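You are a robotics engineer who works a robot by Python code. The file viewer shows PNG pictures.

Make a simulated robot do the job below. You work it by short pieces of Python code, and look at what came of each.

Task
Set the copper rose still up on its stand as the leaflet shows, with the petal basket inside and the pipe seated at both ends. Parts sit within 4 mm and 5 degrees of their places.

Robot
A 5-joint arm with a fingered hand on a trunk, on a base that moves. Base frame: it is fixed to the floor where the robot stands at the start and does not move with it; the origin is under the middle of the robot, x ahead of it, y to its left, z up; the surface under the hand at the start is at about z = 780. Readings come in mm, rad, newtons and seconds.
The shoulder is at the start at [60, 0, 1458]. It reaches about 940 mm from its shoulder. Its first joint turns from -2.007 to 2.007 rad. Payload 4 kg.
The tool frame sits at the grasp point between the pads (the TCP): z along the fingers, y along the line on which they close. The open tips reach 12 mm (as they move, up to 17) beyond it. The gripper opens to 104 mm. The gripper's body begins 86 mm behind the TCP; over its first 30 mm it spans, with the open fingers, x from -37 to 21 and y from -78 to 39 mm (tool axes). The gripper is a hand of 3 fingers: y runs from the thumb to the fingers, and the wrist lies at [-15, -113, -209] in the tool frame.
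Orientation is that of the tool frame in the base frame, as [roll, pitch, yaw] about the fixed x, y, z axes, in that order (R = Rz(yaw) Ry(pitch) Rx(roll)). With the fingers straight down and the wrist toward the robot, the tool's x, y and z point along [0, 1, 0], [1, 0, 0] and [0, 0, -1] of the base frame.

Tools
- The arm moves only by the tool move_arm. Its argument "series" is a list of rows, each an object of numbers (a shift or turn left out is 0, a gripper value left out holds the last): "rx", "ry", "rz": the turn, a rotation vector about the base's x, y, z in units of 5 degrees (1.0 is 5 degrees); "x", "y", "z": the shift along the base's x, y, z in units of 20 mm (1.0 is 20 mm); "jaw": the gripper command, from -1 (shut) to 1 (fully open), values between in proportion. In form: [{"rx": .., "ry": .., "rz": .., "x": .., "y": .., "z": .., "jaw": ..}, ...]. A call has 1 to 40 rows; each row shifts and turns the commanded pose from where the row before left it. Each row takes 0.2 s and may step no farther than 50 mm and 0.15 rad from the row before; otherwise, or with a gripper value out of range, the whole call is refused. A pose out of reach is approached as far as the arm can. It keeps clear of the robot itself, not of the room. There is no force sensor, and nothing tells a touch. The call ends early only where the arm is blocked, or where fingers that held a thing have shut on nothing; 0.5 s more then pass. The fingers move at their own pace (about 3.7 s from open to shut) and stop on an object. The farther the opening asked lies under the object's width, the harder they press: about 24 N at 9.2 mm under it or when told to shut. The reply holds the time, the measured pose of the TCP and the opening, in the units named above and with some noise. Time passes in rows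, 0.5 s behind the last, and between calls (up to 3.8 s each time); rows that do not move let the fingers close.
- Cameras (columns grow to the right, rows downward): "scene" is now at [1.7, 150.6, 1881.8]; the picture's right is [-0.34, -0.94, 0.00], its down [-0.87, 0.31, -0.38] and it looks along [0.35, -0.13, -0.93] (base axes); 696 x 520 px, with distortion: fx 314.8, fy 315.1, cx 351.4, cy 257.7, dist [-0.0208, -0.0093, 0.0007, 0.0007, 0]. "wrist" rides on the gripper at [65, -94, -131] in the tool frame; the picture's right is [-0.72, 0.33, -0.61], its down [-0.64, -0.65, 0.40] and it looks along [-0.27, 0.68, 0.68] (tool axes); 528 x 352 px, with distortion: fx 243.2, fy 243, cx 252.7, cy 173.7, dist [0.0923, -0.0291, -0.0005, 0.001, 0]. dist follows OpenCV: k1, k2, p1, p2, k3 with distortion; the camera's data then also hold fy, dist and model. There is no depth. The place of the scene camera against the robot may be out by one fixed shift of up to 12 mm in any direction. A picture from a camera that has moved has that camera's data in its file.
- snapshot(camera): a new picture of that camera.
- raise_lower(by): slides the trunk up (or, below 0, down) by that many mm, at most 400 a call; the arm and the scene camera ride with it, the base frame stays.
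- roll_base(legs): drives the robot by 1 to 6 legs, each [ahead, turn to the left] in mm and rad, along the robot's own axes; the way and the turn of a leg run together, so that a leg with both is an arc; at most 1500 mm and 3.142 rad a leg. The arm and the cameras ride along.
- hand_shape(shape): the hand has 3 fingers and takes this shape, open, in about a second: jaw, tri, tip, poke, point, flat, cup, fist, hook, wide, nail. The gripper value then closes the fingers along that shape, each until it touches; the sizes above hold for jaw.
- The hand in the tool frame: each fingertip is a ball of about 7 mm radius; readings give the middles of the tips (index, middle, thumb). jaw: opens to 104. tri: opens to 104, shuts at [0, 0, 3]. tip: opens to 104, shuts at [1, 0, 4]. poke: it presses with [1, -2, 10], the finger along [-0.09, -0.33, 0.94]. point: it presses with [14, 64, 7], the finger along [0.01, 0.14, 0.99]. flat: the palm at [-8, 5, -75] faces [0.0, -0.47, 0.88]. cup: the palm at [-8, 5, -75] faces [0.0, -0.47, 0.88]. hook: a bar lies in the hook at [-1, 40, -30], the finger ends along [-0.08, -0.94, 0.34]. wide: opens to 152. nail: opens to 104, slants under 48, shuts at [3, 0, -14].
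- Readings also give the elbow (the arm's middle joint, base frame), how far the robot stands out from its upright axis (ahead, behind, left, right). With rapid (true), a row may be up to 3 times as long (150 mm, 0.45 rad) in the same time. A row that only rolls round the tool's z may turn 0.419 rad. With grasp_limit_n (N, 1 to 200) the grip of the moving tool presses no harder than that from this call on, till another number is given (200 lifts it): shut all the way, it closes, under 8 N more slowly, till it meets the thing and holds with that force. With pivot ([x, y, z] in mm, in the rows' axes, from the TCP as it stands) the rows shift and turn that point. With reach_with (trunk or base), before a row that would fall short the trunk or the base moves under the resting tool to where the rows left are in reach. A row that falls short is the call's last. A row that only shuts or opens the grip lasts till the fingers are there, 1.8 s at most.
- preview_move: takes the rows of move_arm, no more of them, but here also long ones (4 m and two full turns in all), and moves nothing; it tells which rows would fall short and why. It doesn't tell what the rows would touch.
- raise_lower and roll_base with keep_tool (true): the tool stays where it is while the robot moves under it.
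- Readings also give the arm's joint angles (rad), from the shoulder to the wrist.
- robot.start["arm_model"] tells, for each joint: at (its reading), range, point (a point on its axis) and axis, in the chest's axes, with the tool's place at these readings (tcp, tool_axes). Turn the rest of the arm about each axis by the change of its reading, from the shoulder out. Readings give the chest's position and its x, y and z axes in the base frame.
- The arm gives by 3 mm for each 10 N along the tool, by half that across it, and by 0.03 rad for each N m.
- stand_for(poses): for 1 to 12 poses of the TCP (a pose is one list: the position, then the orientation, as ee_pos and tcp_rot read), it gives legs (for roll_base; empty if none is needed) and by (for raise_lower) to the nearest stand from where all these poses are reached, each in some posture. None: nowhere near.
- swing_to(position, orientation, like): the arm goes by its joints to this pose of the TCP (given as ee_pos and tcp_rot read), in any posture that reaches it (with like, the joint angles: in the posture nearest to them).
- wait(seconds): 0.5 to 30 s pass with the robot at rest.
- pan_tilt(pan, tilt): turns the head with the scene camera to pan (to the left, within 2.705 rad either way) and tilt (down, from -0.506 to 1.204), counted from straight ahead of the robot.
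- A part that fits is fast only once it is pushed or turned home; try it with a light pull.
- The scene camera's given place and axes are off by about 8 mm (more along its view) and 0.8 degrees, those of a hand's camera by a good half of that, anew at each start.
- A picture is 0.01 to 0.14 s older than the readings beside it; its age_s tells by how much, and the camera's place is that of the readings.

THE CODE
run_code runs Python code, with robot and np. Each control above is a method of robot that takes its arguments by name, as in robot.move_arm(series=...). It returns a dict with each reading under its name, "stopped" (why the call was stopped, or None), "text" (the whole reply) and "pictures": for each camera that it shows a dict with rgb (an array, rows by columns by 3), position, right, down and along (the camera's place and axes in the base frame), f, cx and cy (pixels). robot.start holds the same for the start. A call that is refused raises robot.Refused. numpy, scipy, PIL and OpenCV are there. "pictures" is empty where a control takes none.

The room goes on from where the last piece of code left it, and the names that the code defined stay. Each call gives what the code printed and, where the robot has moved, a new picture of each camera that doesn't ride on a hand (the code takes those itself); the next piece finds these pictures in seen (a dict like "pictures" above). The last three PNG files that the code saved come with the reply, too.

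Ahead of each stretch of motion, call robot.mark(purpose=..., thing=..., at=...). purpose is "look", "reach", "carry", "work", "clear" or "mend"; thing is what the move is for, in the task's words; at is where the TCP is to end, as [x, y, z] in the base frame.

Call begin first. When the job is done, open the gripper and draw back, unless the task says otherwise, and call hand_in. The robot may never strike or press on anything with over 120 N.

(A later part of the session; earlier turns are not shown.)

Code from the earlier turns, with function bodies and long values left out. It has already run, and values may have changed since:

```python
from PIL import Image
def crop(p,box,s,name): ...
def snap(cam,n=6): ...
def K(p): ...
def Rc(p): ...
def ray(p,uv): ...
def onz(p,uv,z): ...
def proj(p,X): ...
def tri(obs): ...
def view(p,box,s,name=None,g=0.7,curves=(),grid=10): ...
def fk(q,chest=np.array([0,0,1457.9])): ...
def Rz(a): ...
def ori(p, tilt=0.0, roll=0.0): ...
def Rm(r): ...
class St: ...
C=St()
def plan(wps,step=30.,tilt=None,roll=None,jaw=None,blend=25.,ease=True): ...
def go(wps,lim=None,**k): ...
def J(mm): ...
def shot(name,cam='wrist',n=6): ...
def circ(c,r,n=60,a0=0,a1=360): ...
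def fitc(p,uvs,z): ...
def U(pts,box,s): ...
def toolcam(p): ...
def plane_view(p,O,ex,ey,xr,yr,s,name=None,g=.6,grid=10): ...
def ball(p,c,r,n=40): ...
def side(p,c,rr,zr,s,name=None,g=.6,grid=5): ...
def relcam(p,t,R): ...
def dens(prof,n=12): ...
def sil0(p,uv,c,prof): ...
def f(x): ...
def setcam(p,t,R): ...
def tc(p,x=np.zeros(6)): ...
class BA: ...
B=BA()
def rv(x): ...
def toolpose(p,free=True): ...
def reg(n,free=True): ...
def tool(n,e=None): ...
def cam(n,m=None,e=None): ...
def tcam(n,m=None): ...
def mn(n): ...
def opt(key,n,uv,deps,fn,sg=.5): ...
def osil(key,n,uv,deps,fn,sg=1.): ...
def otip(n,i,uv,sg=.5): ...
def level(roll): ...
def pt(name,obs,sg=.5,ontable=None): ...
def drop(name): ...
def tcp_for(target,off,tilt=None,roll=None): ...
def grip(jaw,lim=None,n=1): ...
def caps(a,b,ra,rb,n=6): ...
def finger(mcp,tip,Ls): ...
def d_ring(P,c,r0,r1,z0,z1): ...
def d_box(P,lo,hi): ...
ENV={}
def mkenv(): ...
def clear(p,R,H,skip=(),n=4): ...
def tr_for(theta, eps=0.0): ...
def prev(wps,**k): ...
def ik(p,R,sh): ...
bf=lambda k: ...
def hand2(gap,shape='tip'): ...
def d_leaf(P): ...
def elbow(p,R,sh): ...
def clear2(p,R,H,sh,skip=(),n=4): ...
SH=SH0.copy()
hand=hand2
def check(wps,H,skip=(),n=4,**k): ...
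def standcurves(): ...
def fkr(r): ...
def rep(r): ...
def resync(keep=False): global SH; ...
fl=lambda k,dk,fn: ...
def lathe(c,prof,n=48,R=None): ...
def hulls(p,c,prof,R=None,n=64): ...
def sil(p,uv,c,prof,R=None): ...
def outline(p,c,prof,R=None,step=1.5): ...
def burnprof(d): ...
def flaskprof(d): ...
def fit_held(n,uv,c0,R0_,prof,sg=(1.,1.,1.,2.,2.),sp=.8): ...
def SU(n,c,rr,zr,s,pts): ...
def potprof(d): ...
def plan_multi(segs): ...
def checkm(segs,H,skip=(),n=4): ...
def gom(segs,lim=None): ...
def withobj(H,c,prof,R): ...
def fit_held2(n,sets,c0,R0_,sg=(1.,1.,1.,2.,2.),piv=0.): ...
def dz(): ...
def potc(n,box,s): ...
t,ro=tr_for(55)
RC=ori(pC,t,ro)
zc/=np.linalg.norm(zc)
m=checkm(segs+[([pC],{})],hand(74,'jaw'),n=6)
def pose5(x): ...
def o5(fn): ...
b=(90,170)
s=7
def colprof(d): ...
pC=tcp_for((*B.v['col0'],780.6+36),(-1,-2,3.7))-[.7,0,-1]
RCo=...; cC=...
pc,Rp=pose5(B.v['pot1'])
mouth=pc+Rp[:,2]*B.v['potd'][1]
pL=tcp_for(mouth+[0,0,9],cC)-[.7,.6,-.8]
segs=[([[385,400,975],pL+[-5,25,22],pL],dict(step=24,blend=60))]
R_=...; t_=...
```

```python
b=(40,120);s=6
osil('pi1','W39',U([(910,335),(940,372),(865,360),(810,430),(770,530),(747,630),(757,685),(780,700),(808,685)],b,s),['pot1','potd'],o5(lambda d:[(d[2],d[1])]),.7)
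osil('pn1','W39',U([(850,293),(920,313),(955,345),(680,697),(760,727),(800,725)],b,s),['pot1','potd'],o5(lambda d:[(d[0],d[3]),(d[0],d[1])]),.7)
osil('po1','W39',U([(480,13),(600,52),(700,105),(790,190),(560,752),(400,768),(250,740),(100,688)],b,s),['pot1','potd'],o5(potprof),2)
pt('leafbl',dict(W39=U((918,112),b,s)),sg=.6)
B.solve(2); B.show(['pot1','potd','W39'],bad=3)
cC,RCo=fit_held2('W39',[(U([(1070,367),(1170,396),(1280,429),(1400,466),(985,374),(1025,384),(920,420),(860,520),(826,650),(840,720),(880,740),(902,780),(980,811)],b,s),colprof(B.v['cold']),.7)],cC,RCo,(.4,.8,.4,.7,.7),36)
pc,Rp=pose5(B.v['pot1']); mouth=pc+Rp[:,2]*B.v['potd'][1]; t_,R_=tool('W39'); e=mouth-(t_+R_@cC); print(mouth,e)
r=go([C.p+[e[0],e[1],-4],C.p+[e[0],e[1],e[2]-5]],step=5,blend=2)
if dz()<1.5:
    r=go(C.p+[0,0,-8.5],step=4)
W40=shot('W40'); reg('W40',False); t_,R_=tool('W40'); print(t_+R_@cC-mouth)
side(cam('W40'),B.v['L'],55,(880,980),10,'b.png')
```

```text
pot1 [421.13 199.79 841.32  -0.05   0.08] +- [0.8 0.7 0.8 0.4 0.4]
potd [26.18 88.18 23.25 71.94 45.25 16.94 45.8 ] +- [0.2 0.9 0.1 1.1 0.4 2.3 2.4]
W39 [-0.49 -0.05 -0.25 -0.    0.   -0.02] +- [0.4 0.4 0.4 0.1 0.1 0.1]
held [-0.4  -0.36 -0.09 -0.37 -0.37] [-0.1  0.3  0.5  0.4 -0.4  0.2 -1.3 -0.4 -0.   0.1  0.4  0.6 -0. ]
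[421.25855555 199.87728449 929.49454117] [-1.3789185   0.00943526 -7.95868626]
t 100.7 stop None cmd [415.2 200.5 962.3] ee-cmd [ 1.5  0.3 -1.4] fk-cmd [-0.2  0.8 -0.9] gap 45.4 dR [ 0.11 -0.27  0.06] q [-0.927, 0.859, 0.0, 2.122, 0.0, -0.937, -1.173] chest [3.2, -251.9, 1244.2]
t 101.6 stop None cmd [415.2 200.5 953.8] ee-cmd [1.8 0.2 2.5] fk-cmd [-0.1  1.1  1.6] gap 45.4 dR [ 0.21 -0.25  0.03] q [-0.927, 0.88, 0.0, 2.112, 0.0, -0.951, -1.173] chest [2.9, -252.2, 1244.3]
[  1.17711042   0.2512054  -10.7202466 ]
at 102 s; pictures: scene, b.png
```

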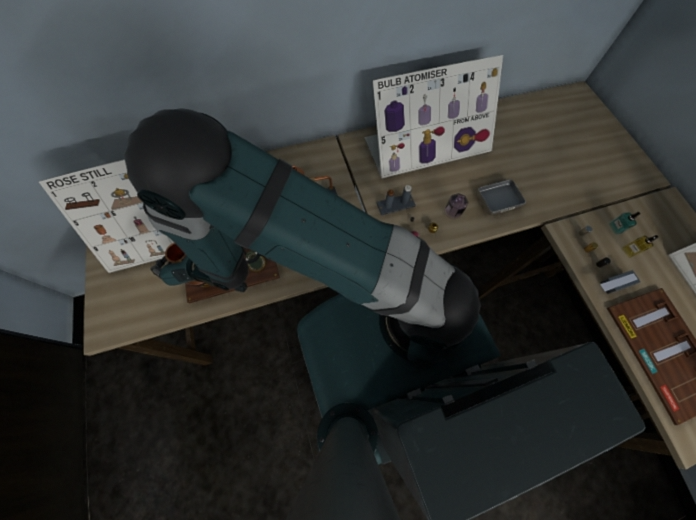

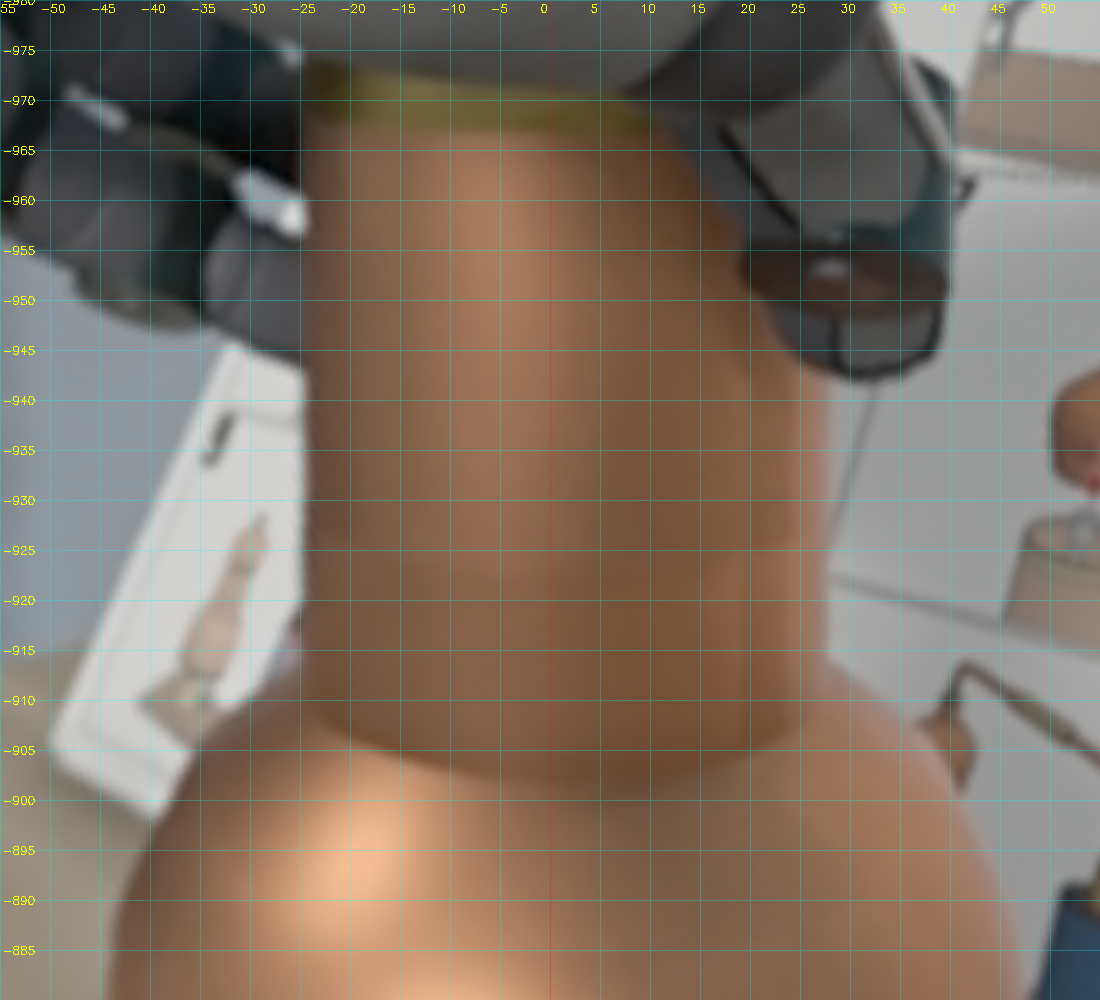

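```python
robot.mark(purpose='clear',thing='column',at=[365,185,1000])
r=grip(J(74))
W41=shot('W41'); reg('W41')
ENV['col']=lambda P:d_ring(P,mouth,0,26.3,900,976)
pt('leaftr',dict(W11=(346.7,83.7),S0=(303.8,170.5),W2=(303,11)),sg=.8)
B.solve(3); B.show(['leaftr','leafbr','leafbl','bask0','baskd'],bad=3)
P=np.array([B.v[k] for k in('lf8','lfc','lfd','lff','leafbr','leafbl','leaftr')]); LC=P.mean(0); LN=np.linalg.svd(P-LC)[2][2]; LN*=np.sign(LN[2]); print(LN,(P-LC)@LN)
print('back edge',onz(cam('W11'),[(252,95),(254,140),(256,300)],780.6).round(),onz(cam('W7'),[(267,20),(283,130),(319,345)],780.6).round())
H=hand(30,'tip'); sh=np.r_[SH,1244.2]
for th in(-35,-40,-45,-50,-55,-60):
    for eps in(0,-4,-8):
        t,ro=tr_for(th,eps); p=tcp_for((*B.v['bask0'],828),(0,0,3.7),t,ro); R=ori(p,t,ro)
        print(th,eps,np.round(ik(p,R,sh)[:2],2) if ik(p,R,sh) else None,(p+R@[64,-97,-139]).round(),clear2(p,R,H,sh,n=4))
view(cam('W11'),(140,60,300,135),8,'a.png',g=.5)
```

```text
t 102.8 stop None cmd [415.2 200.5 953.8] ee-cmd [ 1.  -0.4 -0.9] fk-cmd [-0.2  0.7  0. ] gap 75.1 dR [ 0.11 -0.27  0.06] q [-0.927, 0.883, 0.0, 2.112, 0.0, -0.953, -1.173] chest [3.1, -252.0, 1244.2]
[[6.1, 43.1, 4.2], [-11.2, 43.7, 4.3], [0.2, -46.5, 2.3]]
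leaftr [ 676.63   65.88 1044.96] +- [2.3 0.6 0.8]
leafbr [525.55  67.97 783.7 ] +- [0.5 0.4 0.9]
leafbl [534.67 491.   782.36] +- [1.2 1.6 1.3]
bask0 [778.57 122.32] +- [1.3 0.6]
baskd [22.71 22.78  6.61 53.38 40.18] +- [0.3 0.7 0.4 0.5 0.7]
[-0.8660533   0.02054094  0.49952954] [ 0.45262887  0.33845686 -0.0179908   0.67385484 -0.39485048 -0.27509886 -0.77700043]
back edge [[ 848.  193.  781.]
 [ 852.   67.  781.]
 [ 839. -331.  781.]] [[ 851.  189.  781.]
 [ 847.   64.  781.]
 [ 842. -220.  781.]]
-35 0 [1.62 0.65] [678. 115. 982.] [(12.4, 'wrist', 'leaf'), (12.8, 'cam', 'leaf'), (18.0, 'fore', 'leaf'), (24.7, 'index', 'wall')]
-35 -4 [1.64 0.58] [688. 116. 988.] [(10.5, 'wrist', 'leaf'), (14.9, 'fore', 'leaf'), (18.5, 'cam', 'leaf'), (23.5, 'index', 'wall')]
-35 -8 [1.67 0.5 ] [699. 117. 994.] [(8.8, 'wrist', 'leaf'), (12.0, 'fore', 'leaf'), (22.8, 'index', 'wall'), (24.9, 'cam', 'leaf')]
-40 0 [1.61 0.71] [674. 108. 978.] [(11.1, 'cam', 'leaf'), (17.2, 'wrist', 'leaf'), (23.6, 'fore', 'leaf'), (27.1, 'index', 'wall')]
-40 -4 [1.61 0.67] [683. 108. 985.] [(15.2, 'wrist', 'leaf'), (16.3, 'cam', 'leaf'), (20.9, 'fore', 'leaf'), (26.2, 'index', 'wall')]
-40 -8 [1.62 0.63] [693. 109. 990.] [(13.3, 'wrist', 'leaf'), (18.2, 'fore', 'leaf'), (22.1, 'cam', 'leaf'), (25.7, 'index', 'wall')]
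-45 0 [1.61 0.76] [669. 100. 974.] [(9.4, 'cam', 'leaf'), (20.9, 'wrist', 'leaf'), (28.7, 'fore', 'leaf'), (29.6, 'index', 'wall')]
-45 -4 [1.6  0.74] [678. 101. 981.] [(14.0, 'cam', 'leaf'), (19.7, 'wrist', 'leaf'), (26.4, 'fore', 'leaf'), (28.9, 'index', 'wall')]
-45 -8 [1.61 0.71] [687. 100. 986.] [(17.9, 'wrist', 'leaf'), (19.1, 'cam', 'leaf'), (23.9, 'fore', 'leaf'), (28.6, 'index', 'wall')]
-50 0 [1.62 0.79] [664.  93. 969.] [(7.7, 'cam', 'leaf'), (24.3, 'wrist', 'leaf'), (32.0, 'index', 'wall'), (33.2, 'fore', 'leaf')]
-50 -4 [1.61 0.78] [672.  93. 975.] [(11.7, 'cam', 'leaf'), (22.9, 'wrist', 'leaf'), (31.1, 'fore', 'leaf'), (31.5, 'index', 'wall')]
-50 -8 [1.61 0.76] [681.  92. 981.] [(16.3, 'cam', 'leaf'), (21.6, 'wrist', 'leaf'), (29.0, 'fore', 'leaf'), (31.3, 'index', 'wall')]
-55 0 [1.64 0.8 ] [658.  86. 962.] [(6.2, 'cam', 'leaf'), (27.7, 'wrist', 'leaf'), (33.6, 'index', 'wall'), (36.9, 'fore', 'leaf')]
-55 -4 [1.63 0.79] [666.  85. 969.] [(9.7, 'cam', 'leaf'), (26.2, 'wrist', 'leaf'), (33.7, 'index', 'wall'), (35.2, 'fore', 'leaf')]
-55 -8 [1.62 0.79] [674.  85. 974.] [(13.7, 'cam', 'leaf'), (24.7, 'wrist', 'leaf'), (33.3, 'fore', 'leaf'), (33.9, 'index', 'wall')]
-60 0 [1.67 0.79] [652.  79. 955.] [(5.2, 'cam', 'leaf'), (26.2, 'wrist', 'bucket'), (31.0, 'wrist', 'leaf'), (31.4, 'fore', 'bucket')]
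-60 -4 [1.66 0.79] [660.  78. 961.] [(8.2, 'cam', 'leaf'), (29.4, 'wrist', 'leaf'), (33.6, 'wrist', 'bucket'), (34.7, 'index', 'wall')]
-60 -8 [1.64 0.8 ] [667.  77. 967.] [(11.6, 'cam', 'leaf'), (27.8, 'wrist', 'leaf'), (35.0, 'index', 'wall'), (36.9, 'fore', 'leaf')]
at 103 s; pictures: scene, a.png
```

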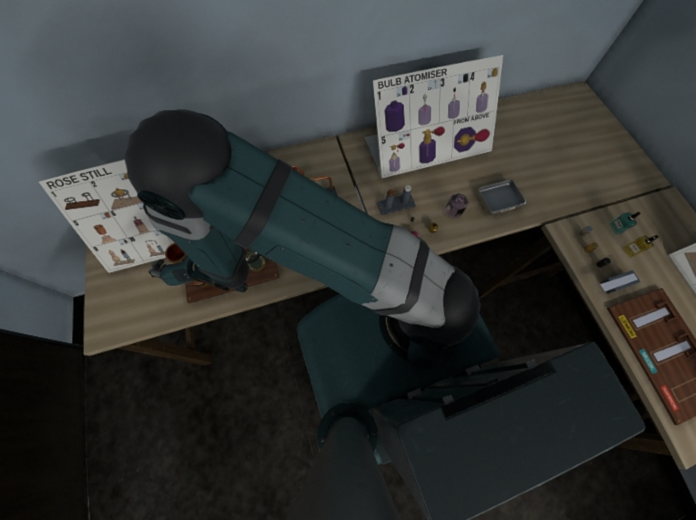

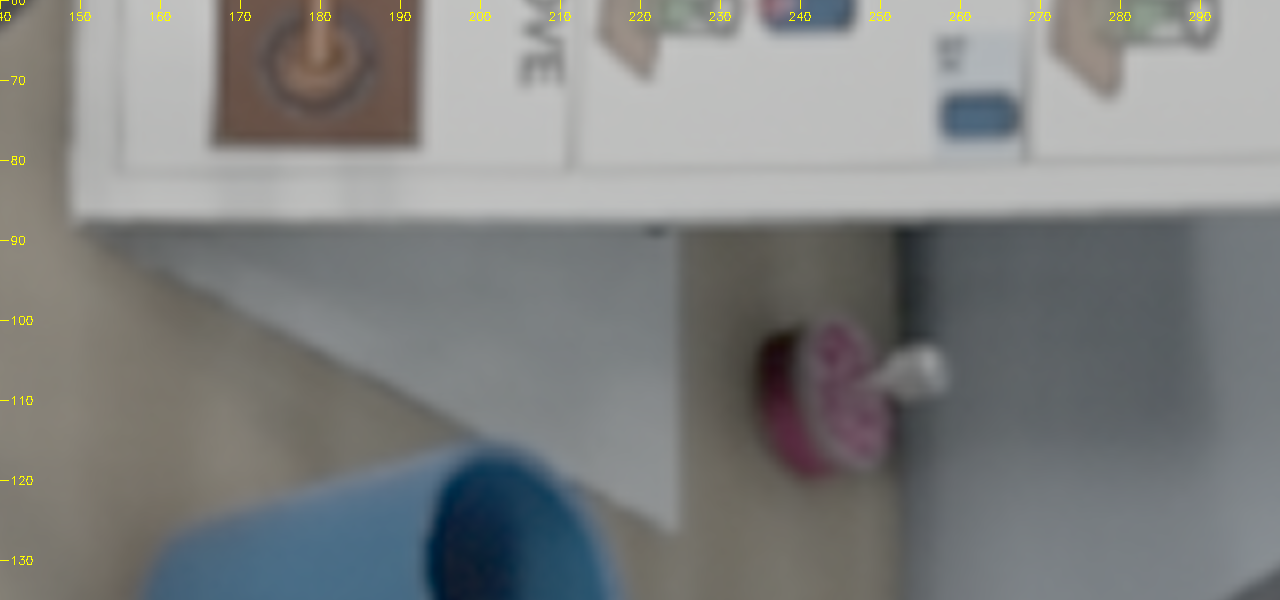

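```python
t,ro=tr_for(-42,-2)
s1=[([355,183,985],dict(step=18))]
s2=[([[400,40,1030],[540,-70,1020],[750,-50,940],[784,-10,845],[785,45,832]],dict(tilt=t,roll=ro,step=30,blend=60,jaw=J(40)))]
s2=[([[390,60,1030],[520,-70,1020]],dict(tilt=0.05,roll=0.15,step=30,blend=60,jaw=J(40),ease=False)),([[680,-65,980],[765,-35,890]],dict(tilt=t,roll=ro,step=32,blend=60,ease=False)),([[785,-5,838],[785,45,832]],dict(step=20,blend=30,ease=False))]
m1=checkm(s1,hand(74,'jaw')); m2=checkm(s1+s2,hand(70,'tip'),n=7,skip=('col',)); m3=checkm(s1+s2,hand(40,'tip'),n=4,skip=('col',))
if m1>5 and m2>8:
    r=gom(s1)
    W42=shot('W42'); reg('W42')
    robot.mark(purpose='reach',thing='petal basket',at=[778,120,831])
    r=robot.hand_shape(shape='tip'); rep(r)
    r=gom(s2); print(r['fingertips'])
    W43=shot('W43'); reg('W43')
    def baskprof(d): return [(d[0],0),(d[0],d[1]),(2.5,d[1]),(2.5,d[4]),(d[2],d[4]),(d[2],d[3])]
    view(cam('W43'),(0,0,528,352),2.7,'a.png',grid=20,curves=[outline(cam('W43'),(*B.v['bask0'],B.v['zt'][0]),baskprof(B.v['baskd']),None,3)])
    view(cam('W42'),(0,110,330,352),4.3,'b.png',grid=20,curves=[circ(mouth+[0,0,46.3],23.1)])
```

```text
joints [ 0.75  2.13 -1.01] [ 0.87  2.31 -0.95] rows 5
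    (10.0, 'thumb', 'col', [411.0, 199.0, 956.0])
    (12.6, 'middle', 'col', [411.0, 199.0, 956.0])
    (13.7, 'index', 'col', [411.0, 199.0, 956.0])
    (20.6, 'index', 'pot', [411.0, 199.0, 956.0])
joints [ 0.41  0.94 -1.01] [ 1.5   2.48 -0.21] rows 37
    (11.4, 'index', 'wall', [785.0, 45.0, 832.0])
    (22.2, 'thumb', 'pot', [411.0, 199.0, 956.0])
    (22.7, 'index', 'pot', [411.0, 199.0, 956.0])
    (27.8, 'cam', 'leaf', [785.0, 45.0, 832.0])
    (29.0, 'middle', 'wall', [785.0, 45.0, 832.0])
    (37.5, 'palm', 'wall', [785.0, 45.0, 832.0])
    (40.6, 'index', 'table', [785.0, 45.0, 832.0])
joints [ 0.41  0.94 -1.01] [ 1.5   2.48 -0.21] rows 37
    (17.3, 'index', 'pot', [411.0, 199.0, 956.0])
    (17.3, 'thumb', 'pot', [411.0, 199.0, 956.0])
    (20.9, 'index', 'wall', [785.0, 45.0, 832.0])
    (27.8, 'cam', 'leaf', [785.0, 45.0, 832.0])
t 104.3 stop None cmd [355. 183. 985.] ee-cmd [ 1.1  0.  -1.6] fk-cmd [-0.5  0.7 -0.1] gap 75.2 dR [ 0.13 -0.14  0.06] q [-1.002, 0.75, 0.0, 2.309, 0.0, -1.016, -1.171] chest [3.1, -252.0, 1244.2]
t 105.2 stop None cmd [355. 183. 985.] ee-cmd [ 1.2  0.2 -1.5] fk-cmd [-0.5  0.7 -0.1] gap 98.8 dR [ 0.13 -0.14  0.06] q [-1.002, 0.75, 0.0, 2.309, 0.0, -1.016, -1.171] chest [3.1, -252.0, 1244.2]
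t 112.1 stop None cmd [785.  45. 832.] ee-cmd [ 1.1 -0.9 -2.4] fk-cmd [-0.3  0.3 -0.8] gap 38.3 dR [ 0.04  0.15 -0.03] q [-0.312, 1.506, 0.0, 0.941, 0.0, -0.215, 1.012] chest [3.3, -252.2, 1244.2]
[[0.1, 27.5, 3.3], [-9.0, -3.9, -46.7], [0.0, -28.5, 2.9]]
at 112 s; pictures: scene, a.png, b.png
```

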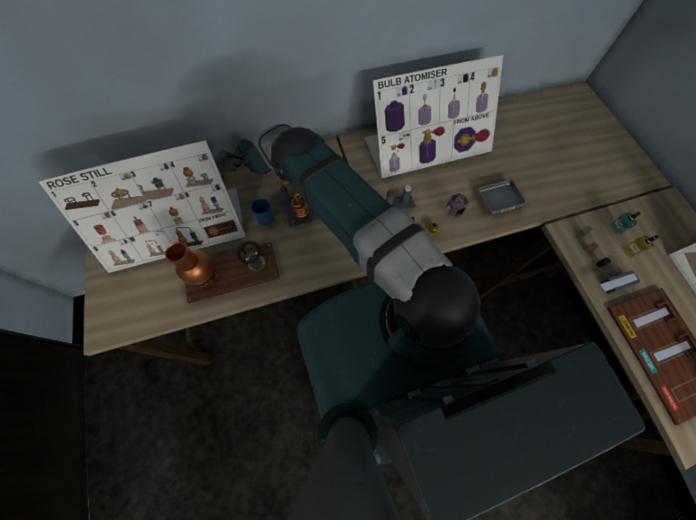

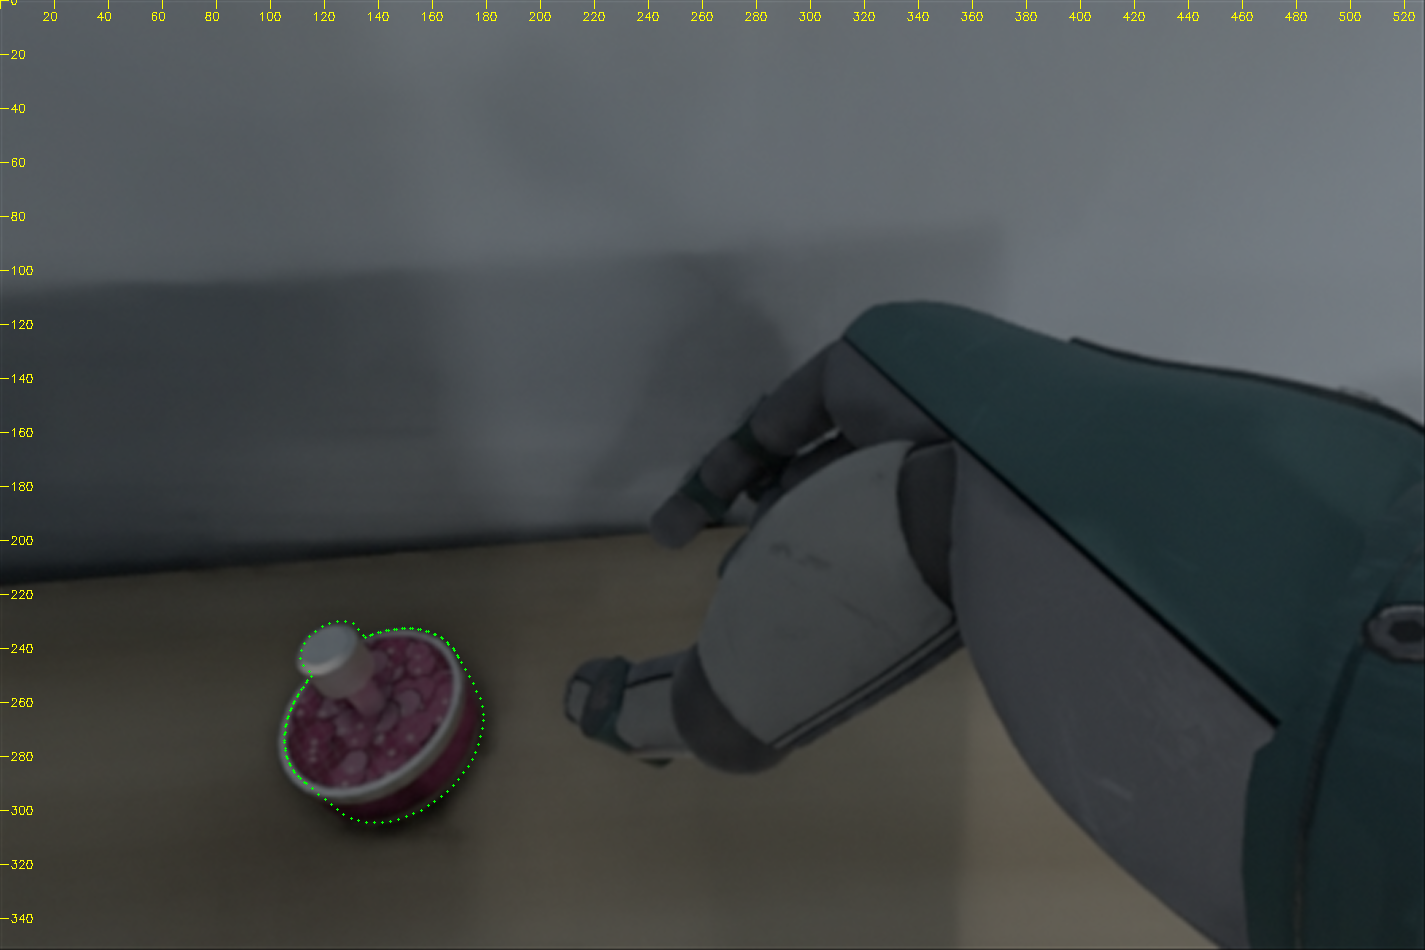

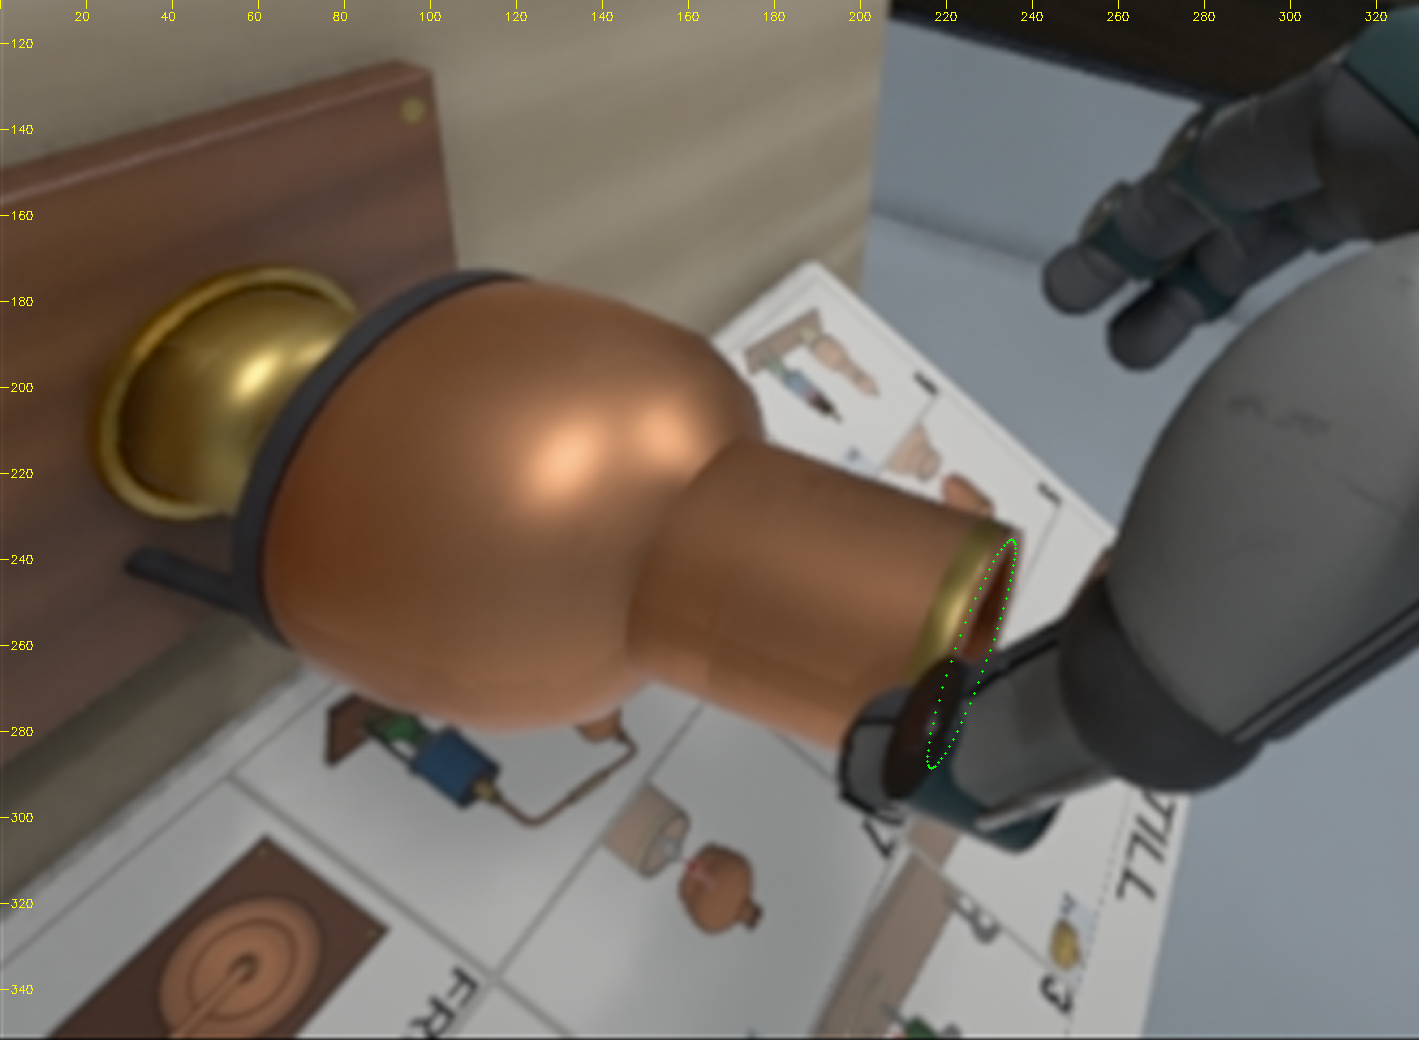

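```python
view(W43,(92,218,192,318),11,'a.png',g=.5,grid=5)
bl=B.v['leafbl']; ex=B.v['leafbr']-bl; ex/=np.linalg.norm(ex); up=np.cross(ex,LN); up*=np.sign(up[2])
a=plane_view(cam('W39'),bl,ex,-up,(225,295),(-170,-90),10,None,g=1,grid=500); b=plane_view(cam('W42'),bl,ex,-up,(225,295),(-170,-90),10,None,g=1,grid=500)
Image.fromarray(np.hstack([a,b])).save('b.png')
S43=shot('S43','scene'); reg('S43')
t_,R_=tool('W43'); Hh=hand(40,'tip')
view(cam('S43'),(190,110,310,190),11,'c.png',grid=5,curves=[np.vstack([ball(cam('S43'),t_+R_@s_[:3],s_[3],30) for s_ in Hh[k][-1:]]) for k in('cam','wrist')])
```

```text
at 112 s; pictures: a.png, b.png, c.png
```

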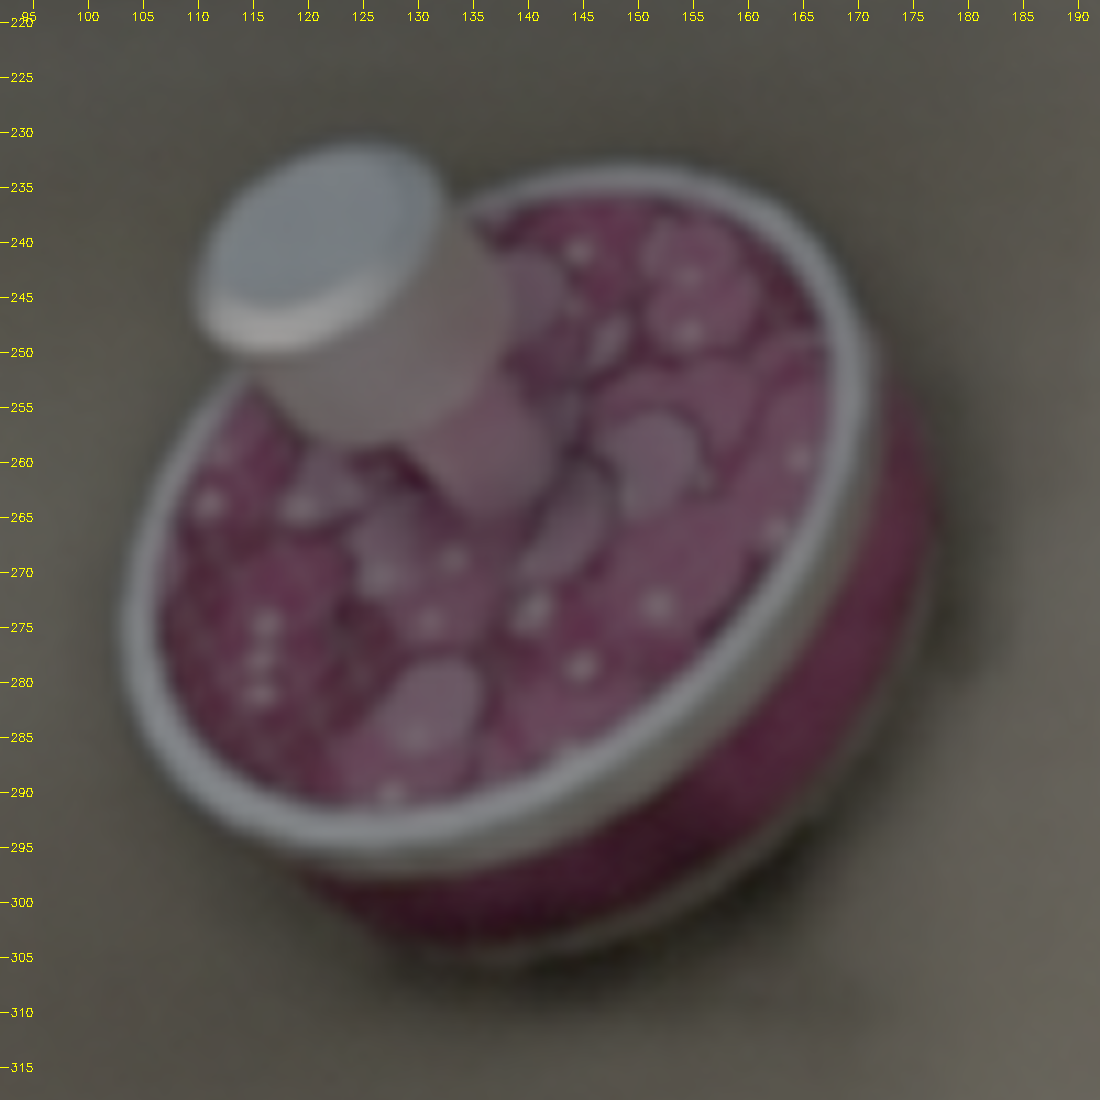

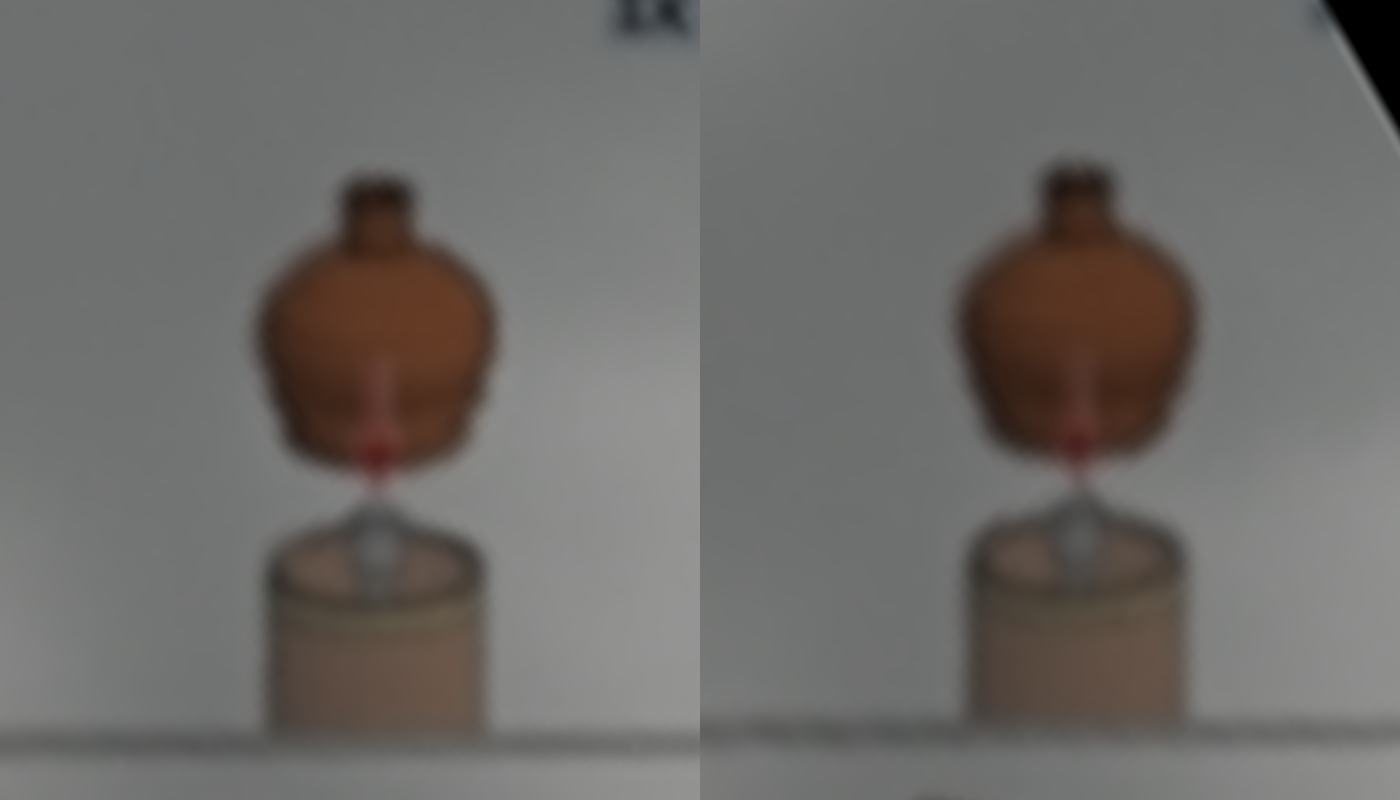

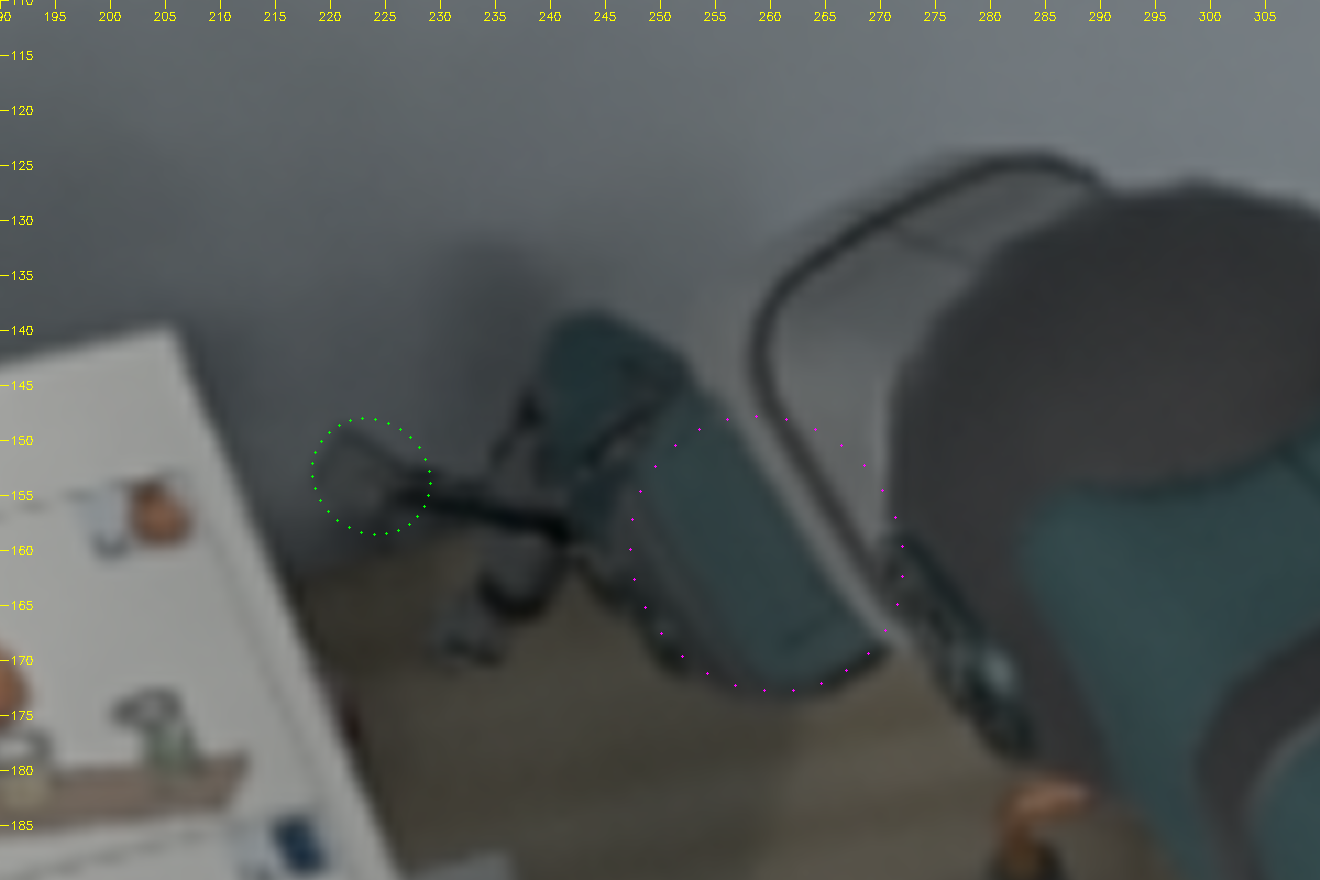

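```python
b=(92,218);s=11; dp=['bask0','baskd','zt']
osil('baskrim','W43',U([(630,160),(780,205),(865,335),(800,600),(600,785),(380,852),(200,805),(118,640),(160,480),(235,372),(500,187)],b,s),dp,bf(lambda d:[(d[0],d[1])]),.7)
osil('bask','W43',U([(938,560),(890,715),(720,895),(500,963)],b,s),dp,bf(lambda d:[(d[0],0),(d[0],d[1])]),1.2)
osil('knob','W43',U([(370,139),(440,190),(510,300),(470,385),(370,447),(270,400),(194,305),(240,195)],b,s),dp,bf(lambda d:[(d[2],d[4]),(d[2],d[3]-1)]),.7)
opt('knobtop','W43',U((315,232),b,s),dp,lambda c,d,z:(*c,z[0]+d[3]),.7)
otip('W43',0,(248.8,194.6),.7)
pt('sB',dict(W42=U((413,111),(0,110),4.3)),sg=.4); pt('leafbl',dict(W42=U((815,259),(0,110),4.3)),sg=.6)
B.solve(3); B.show(['mw','bask0','baskd','W43'],bad=2.5)
pK=tcp_for((*B.v['bask0'],B.v['zt'][0]+47.3),(0.2,-.3,3.6)); print(pK,tool('W43')[0]-C.p)
pK=pK-[.6,0,-1.]
segs=[([[781,95,831.5],pK],dict(step=12,jaw=J(34)))]
if checkm(segs,hand(38,'tip'))>8:
    r=gom(segs); print(r['fingertips'])
    W44=shot('W44'); reg('W44')
    view(cam('W44'),(190,160,320,290),9,'a.png',g=.5,curves=[outline(cam('W44'),(*B.v['bask0'],B.v['zt'][0]),baskprof(B.v['baskd']),None,3)])
```

```text
mw [-2.62  0.6  -3.47 -0.14  0.02  0.74] +- [0.3 0.3 0.3 0.1 0.1 0.1]
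bask0 [778.47 122.71] +- [0.7 0.4]
baskd [23.21 21.99  6.67 53.44 40.45] +- [0.2 0.5 0.2 0.4 0.6]
W43 [ 0.33 -0.44 -0.26 -0.01 -0.   -0.02] +- [0.4 0.4 0.5 0.1 0.1 0.1]
  BAD ('tip', 'W15', 0) [-1.5  3.9]
[778.05423095 120.15705107 830.74413695] [ 1.5041491  -0.3555564  -2.03195143]
joints [ 1.51  0.73 -0.21] [ 1.6   0.93 -0.09] rows 8
    (12.0, 'cam', 'leaf', [777.0, 120.0, 832.0])
    (17.9, 'wrist', 'leaf', [777.0, 120.0, 832.0])
    (21.5, 'index', 'wall', [785.0, 49.0, 832.0])
    (24.5, 'fore', 'leaf', [777.0, 120.0, 832.0])
t 114.0 stop None cmd [777.5 120.2 831.7] ee-cmd [ 1.3 -0.5 -1.8] fk-cmd [0.2 0.2 0.3] gap 36.3 dR [ 0.03  0.16 -0.07] q [-0.403, 1.599, 0.0, 0.726, 0.0, -0.091, 1.012] chest [3.2, -251.9, 1244.2]
[[-0.4, 23.9, 4.0], [-9.0, -3.9, -46.7], [-0.3, -26.0, 2.8]]
at 114 s; pictures: scene, a.png
```

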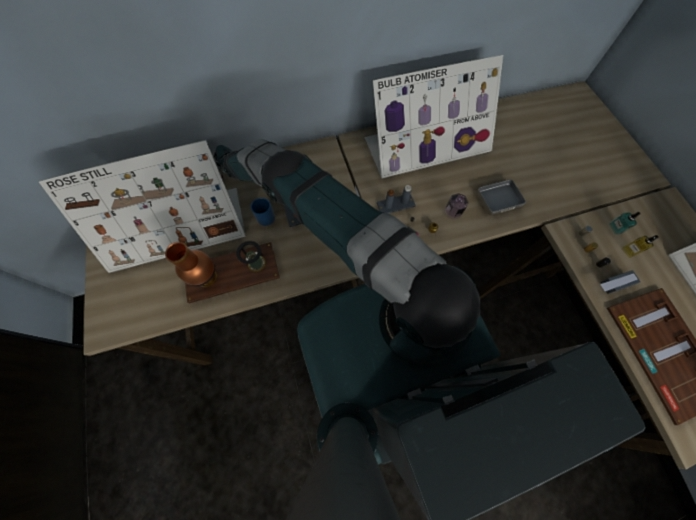

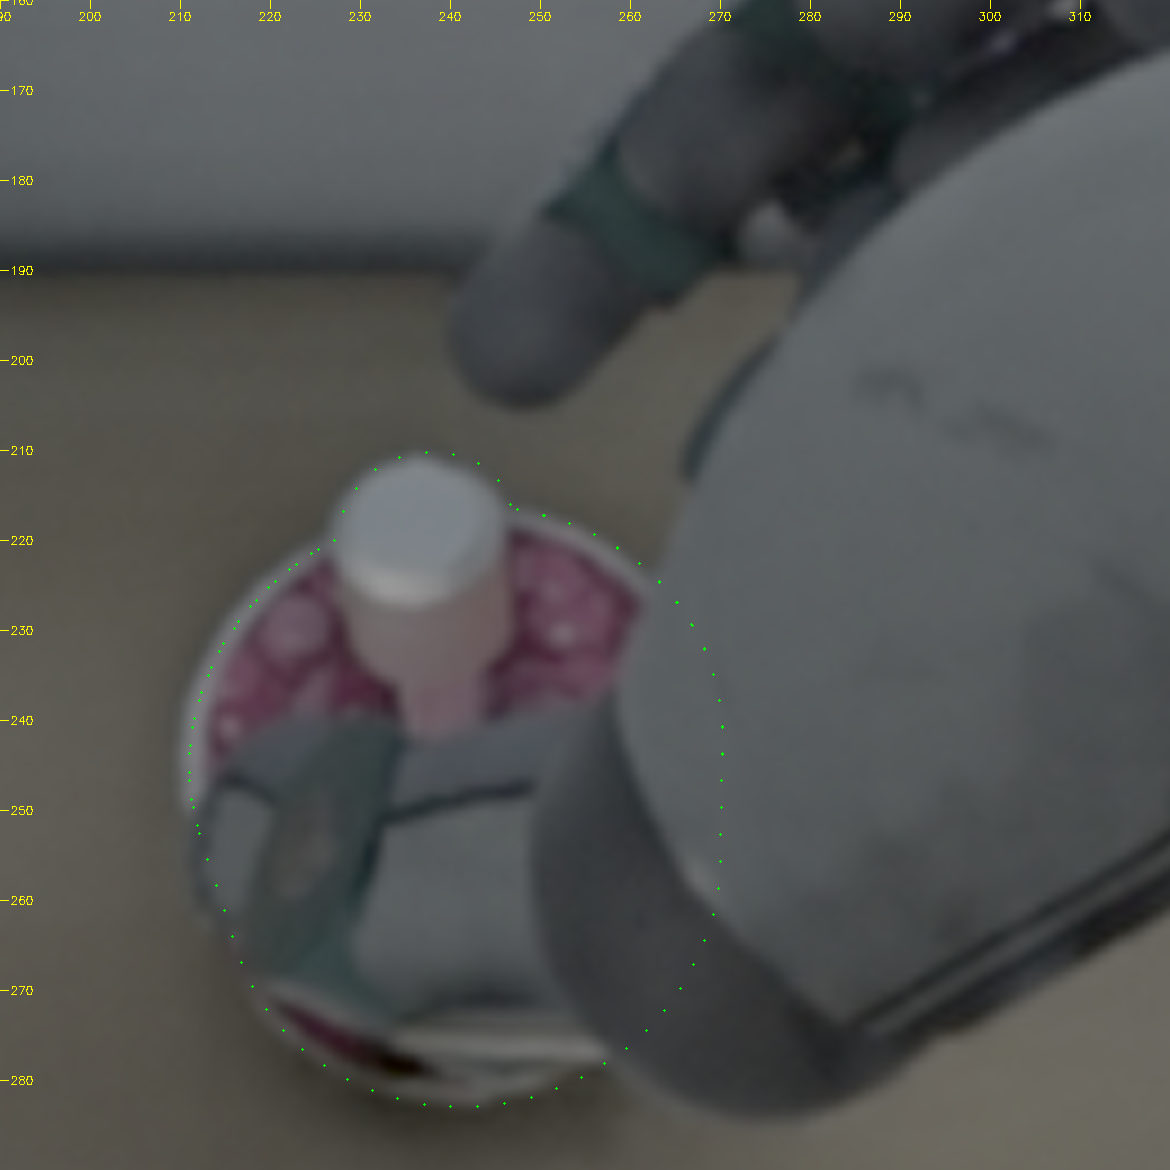

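```python
b=(190,160);s=9
osil('knob','W44',U([(425,456),(490,490),(513,600),(490,660),(350,650),(331,530),(360,478)],b,s),dp,bf(lambda d:[(d[2],d[4]),(d[2],d[3]-1)]),.7)
osil('baskrim','W44',U([(179,760),(200,660),(260,575),(320,535),(550,515),(630,560)],b,s),dp,bf(lambda d:[(d[0],d[1])]),.7)
otip('W44',0,U((524,332),b,s))
B.solve(2); t_,R_=tool('W44'); cK=R_.T@(np.r_[B.v['bask0'],B.v['zt'][0]]-t_); RK=R_.T; print('knob mid in tool',cK+RK@[0,0,47],B.v['baskd'])
r=grip(-1,10)
W45=shot('W45'); reg('W45')
robot.mark(purpose='carry',thing='petal basket',at=[421,198,985])
if 7<r['finger_gap']<16:
    r=go(C.p+[2,-4,6],step=4); print(r['fingertips'])
W46=shot('W46'); reg('W46')
Image.fromarray(np.hstack([view(tcam(n),(195,185,285,295),7.5,None,g=.5,curves=[outline(tcam(n),cK,baskprof(B.v['baskd']),RK,3)]) for n in('W45','W46')])).save('a.png')
```

```text
knob mid in tool [ 0.18327999 -1.17175333  3.55922947] [23.2895642  21.95248325  6.71570798 53.34678724 40.31792103]
t 116.1 stop None cmd [777.5 120.2 831.7] ee-cmd [ 1.3 -0.6 -1.6] fk-cmd [-0.2 -0.1 -0.2] gap 9.3 dR [ 0.03  0.16 -0.07] q [-0.403, 1.599, 0.0, 0.728, 0.0, -0.093, 1.012] chest [3.2, -252.1, 1244.2]
[[1.5, 10.3, 4.4], [-9.2, -4.2, -52.2], [-0.2, -12.7, 2.0]]
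t 117.1 stop None cmd [779.5 116.2 837.7] ee-cmd [ 1.2  0.3 -2.5] fk-cmd [ 0.2  0.6 -0.8] gap 10.8 dR [-0.22  0.15  0.17] q [-0.398, 1.583, 0.0, 0.744, 0.0, -0.093, 1.011] chest [3.2, -252.1, 1244.2]
[[1.4, 9.8, 3.8], [-9.2, -2.7, -58.9], [-0.2, -12.7, 2.0]]
at 117 s; pictures: scene, a.png
```

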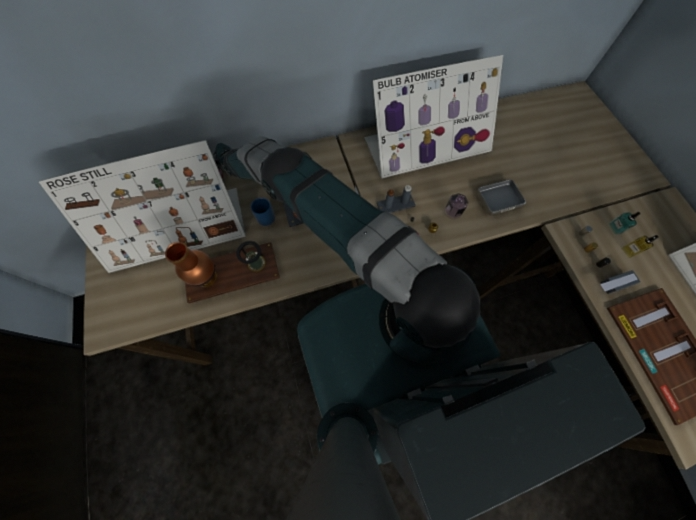

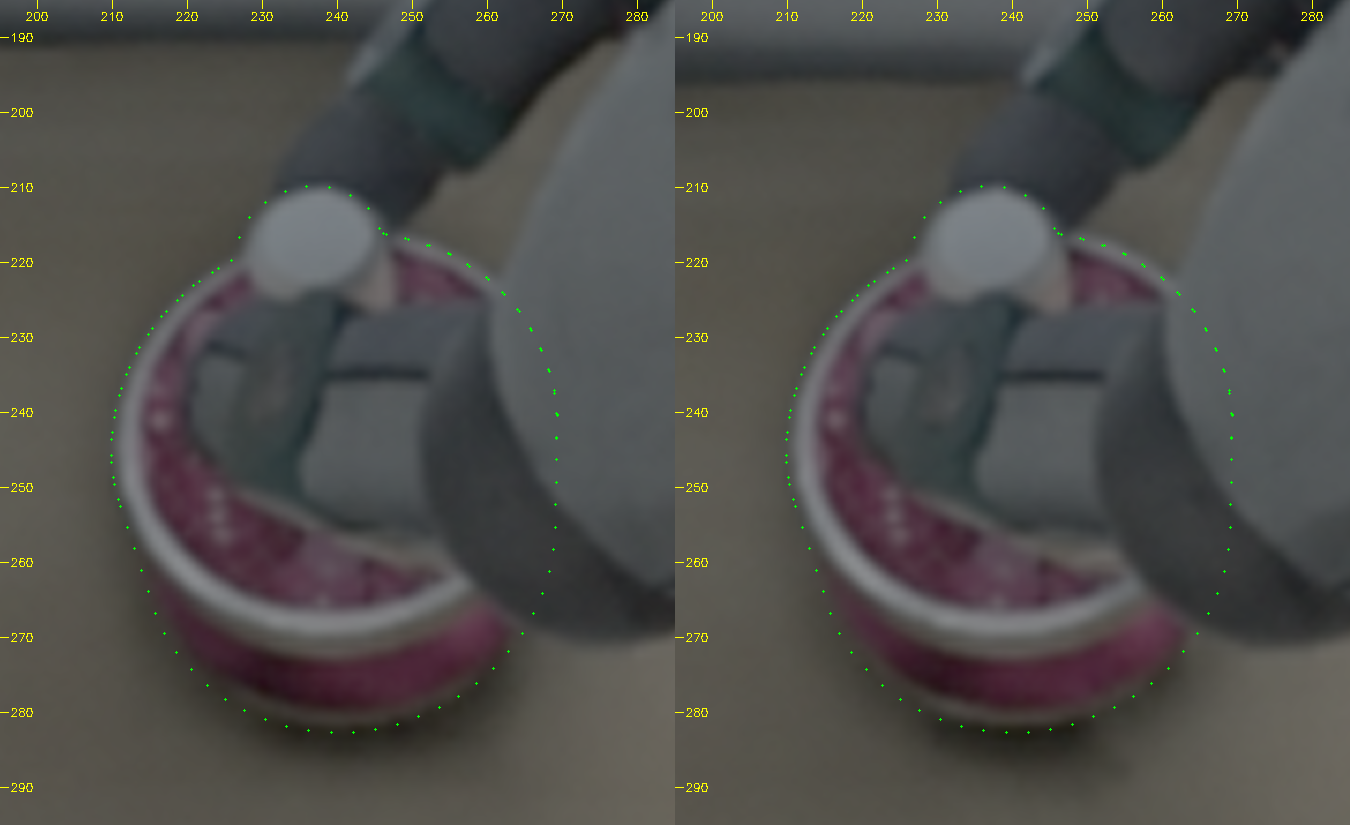

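```python
def baskprof(d): return [(d[0]-.8,0),(d[0],d[1]),(2.5,d[1]),(2.5,d[4]),(d[2],d[4]),(d[2],d[3])]
top=mouth+[0,0,46.3]
pL=tcp_for(top+[0,0,12],cK)-[.8,.5,-.8]; print(pL)
segs=[([[785,70,838],[782,-10,842],[735,-50,985],[540,-30,1070],pL+[10,-50,28],pL+[0,0,14],pL],dict(step=26,blend=55))]
if checkm(segs,withobj(hand(12,'tip'),cK,baskprof(B.v['baskd']),RK),n=6)>5:
    r=gom(segs); print(r['fingertips'])
    W47=shot('W47'); reg('W47')
    t_,R_=tool('W47'); print(t_+R_@cK)
    view(cam('W47'),(170,190,310,352),8,'a.png',curves=[outline(cam('W47'),t_+R_@cK,baskprof(B.v['baskd']),R_@RK,4),circ(top,23.1),circ(top,26.1)])
```

```text
[ 421.82711747  196.91216572 1038.0743534 ]
joints [ 0.44  0.77 -0.55] [ 1.57  2.34 -0.11] rows 36
    (8.2, 'obj', 'table', [780.0, 112.0, 838.0])
    (11.2, 'cam', 'leaf', [780.0, 112.0, 838.0])
    (12.5, 'obj', 'col', [422.0, 197.0, 1038.0])
    (22.9, 'wrist', 'leaf', [780.0, 112.0, 838.0])
    (28.7, 'middle', 'wall', [784.0, 76.0, 838.0])
    (30.1, 'index', 'wall', [784.0, 71.0, 838.0])
t 124.7 stop None cmd [ 421.8  196.9 1038.1] ee-cmd [ 2.1  0.5 -2.9] fk-cmd [ 0.7  1.4 -1.2] gap 10.9 dR [ 0.09 -0.1   0.08] q [-0.801, 0.609, 0.0, 2.152, 0.0, -0.531, 1.011] chest [3.2, -252.0, 1244.2]
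[[2.3, 8.7, 3.7], [-8.5, -1.3, -58.7], [3.0, -12.9, 2.0]]
[422.70322889 200.26371944 986.27941661]
at 125 s; pictures: scene, a.png
```

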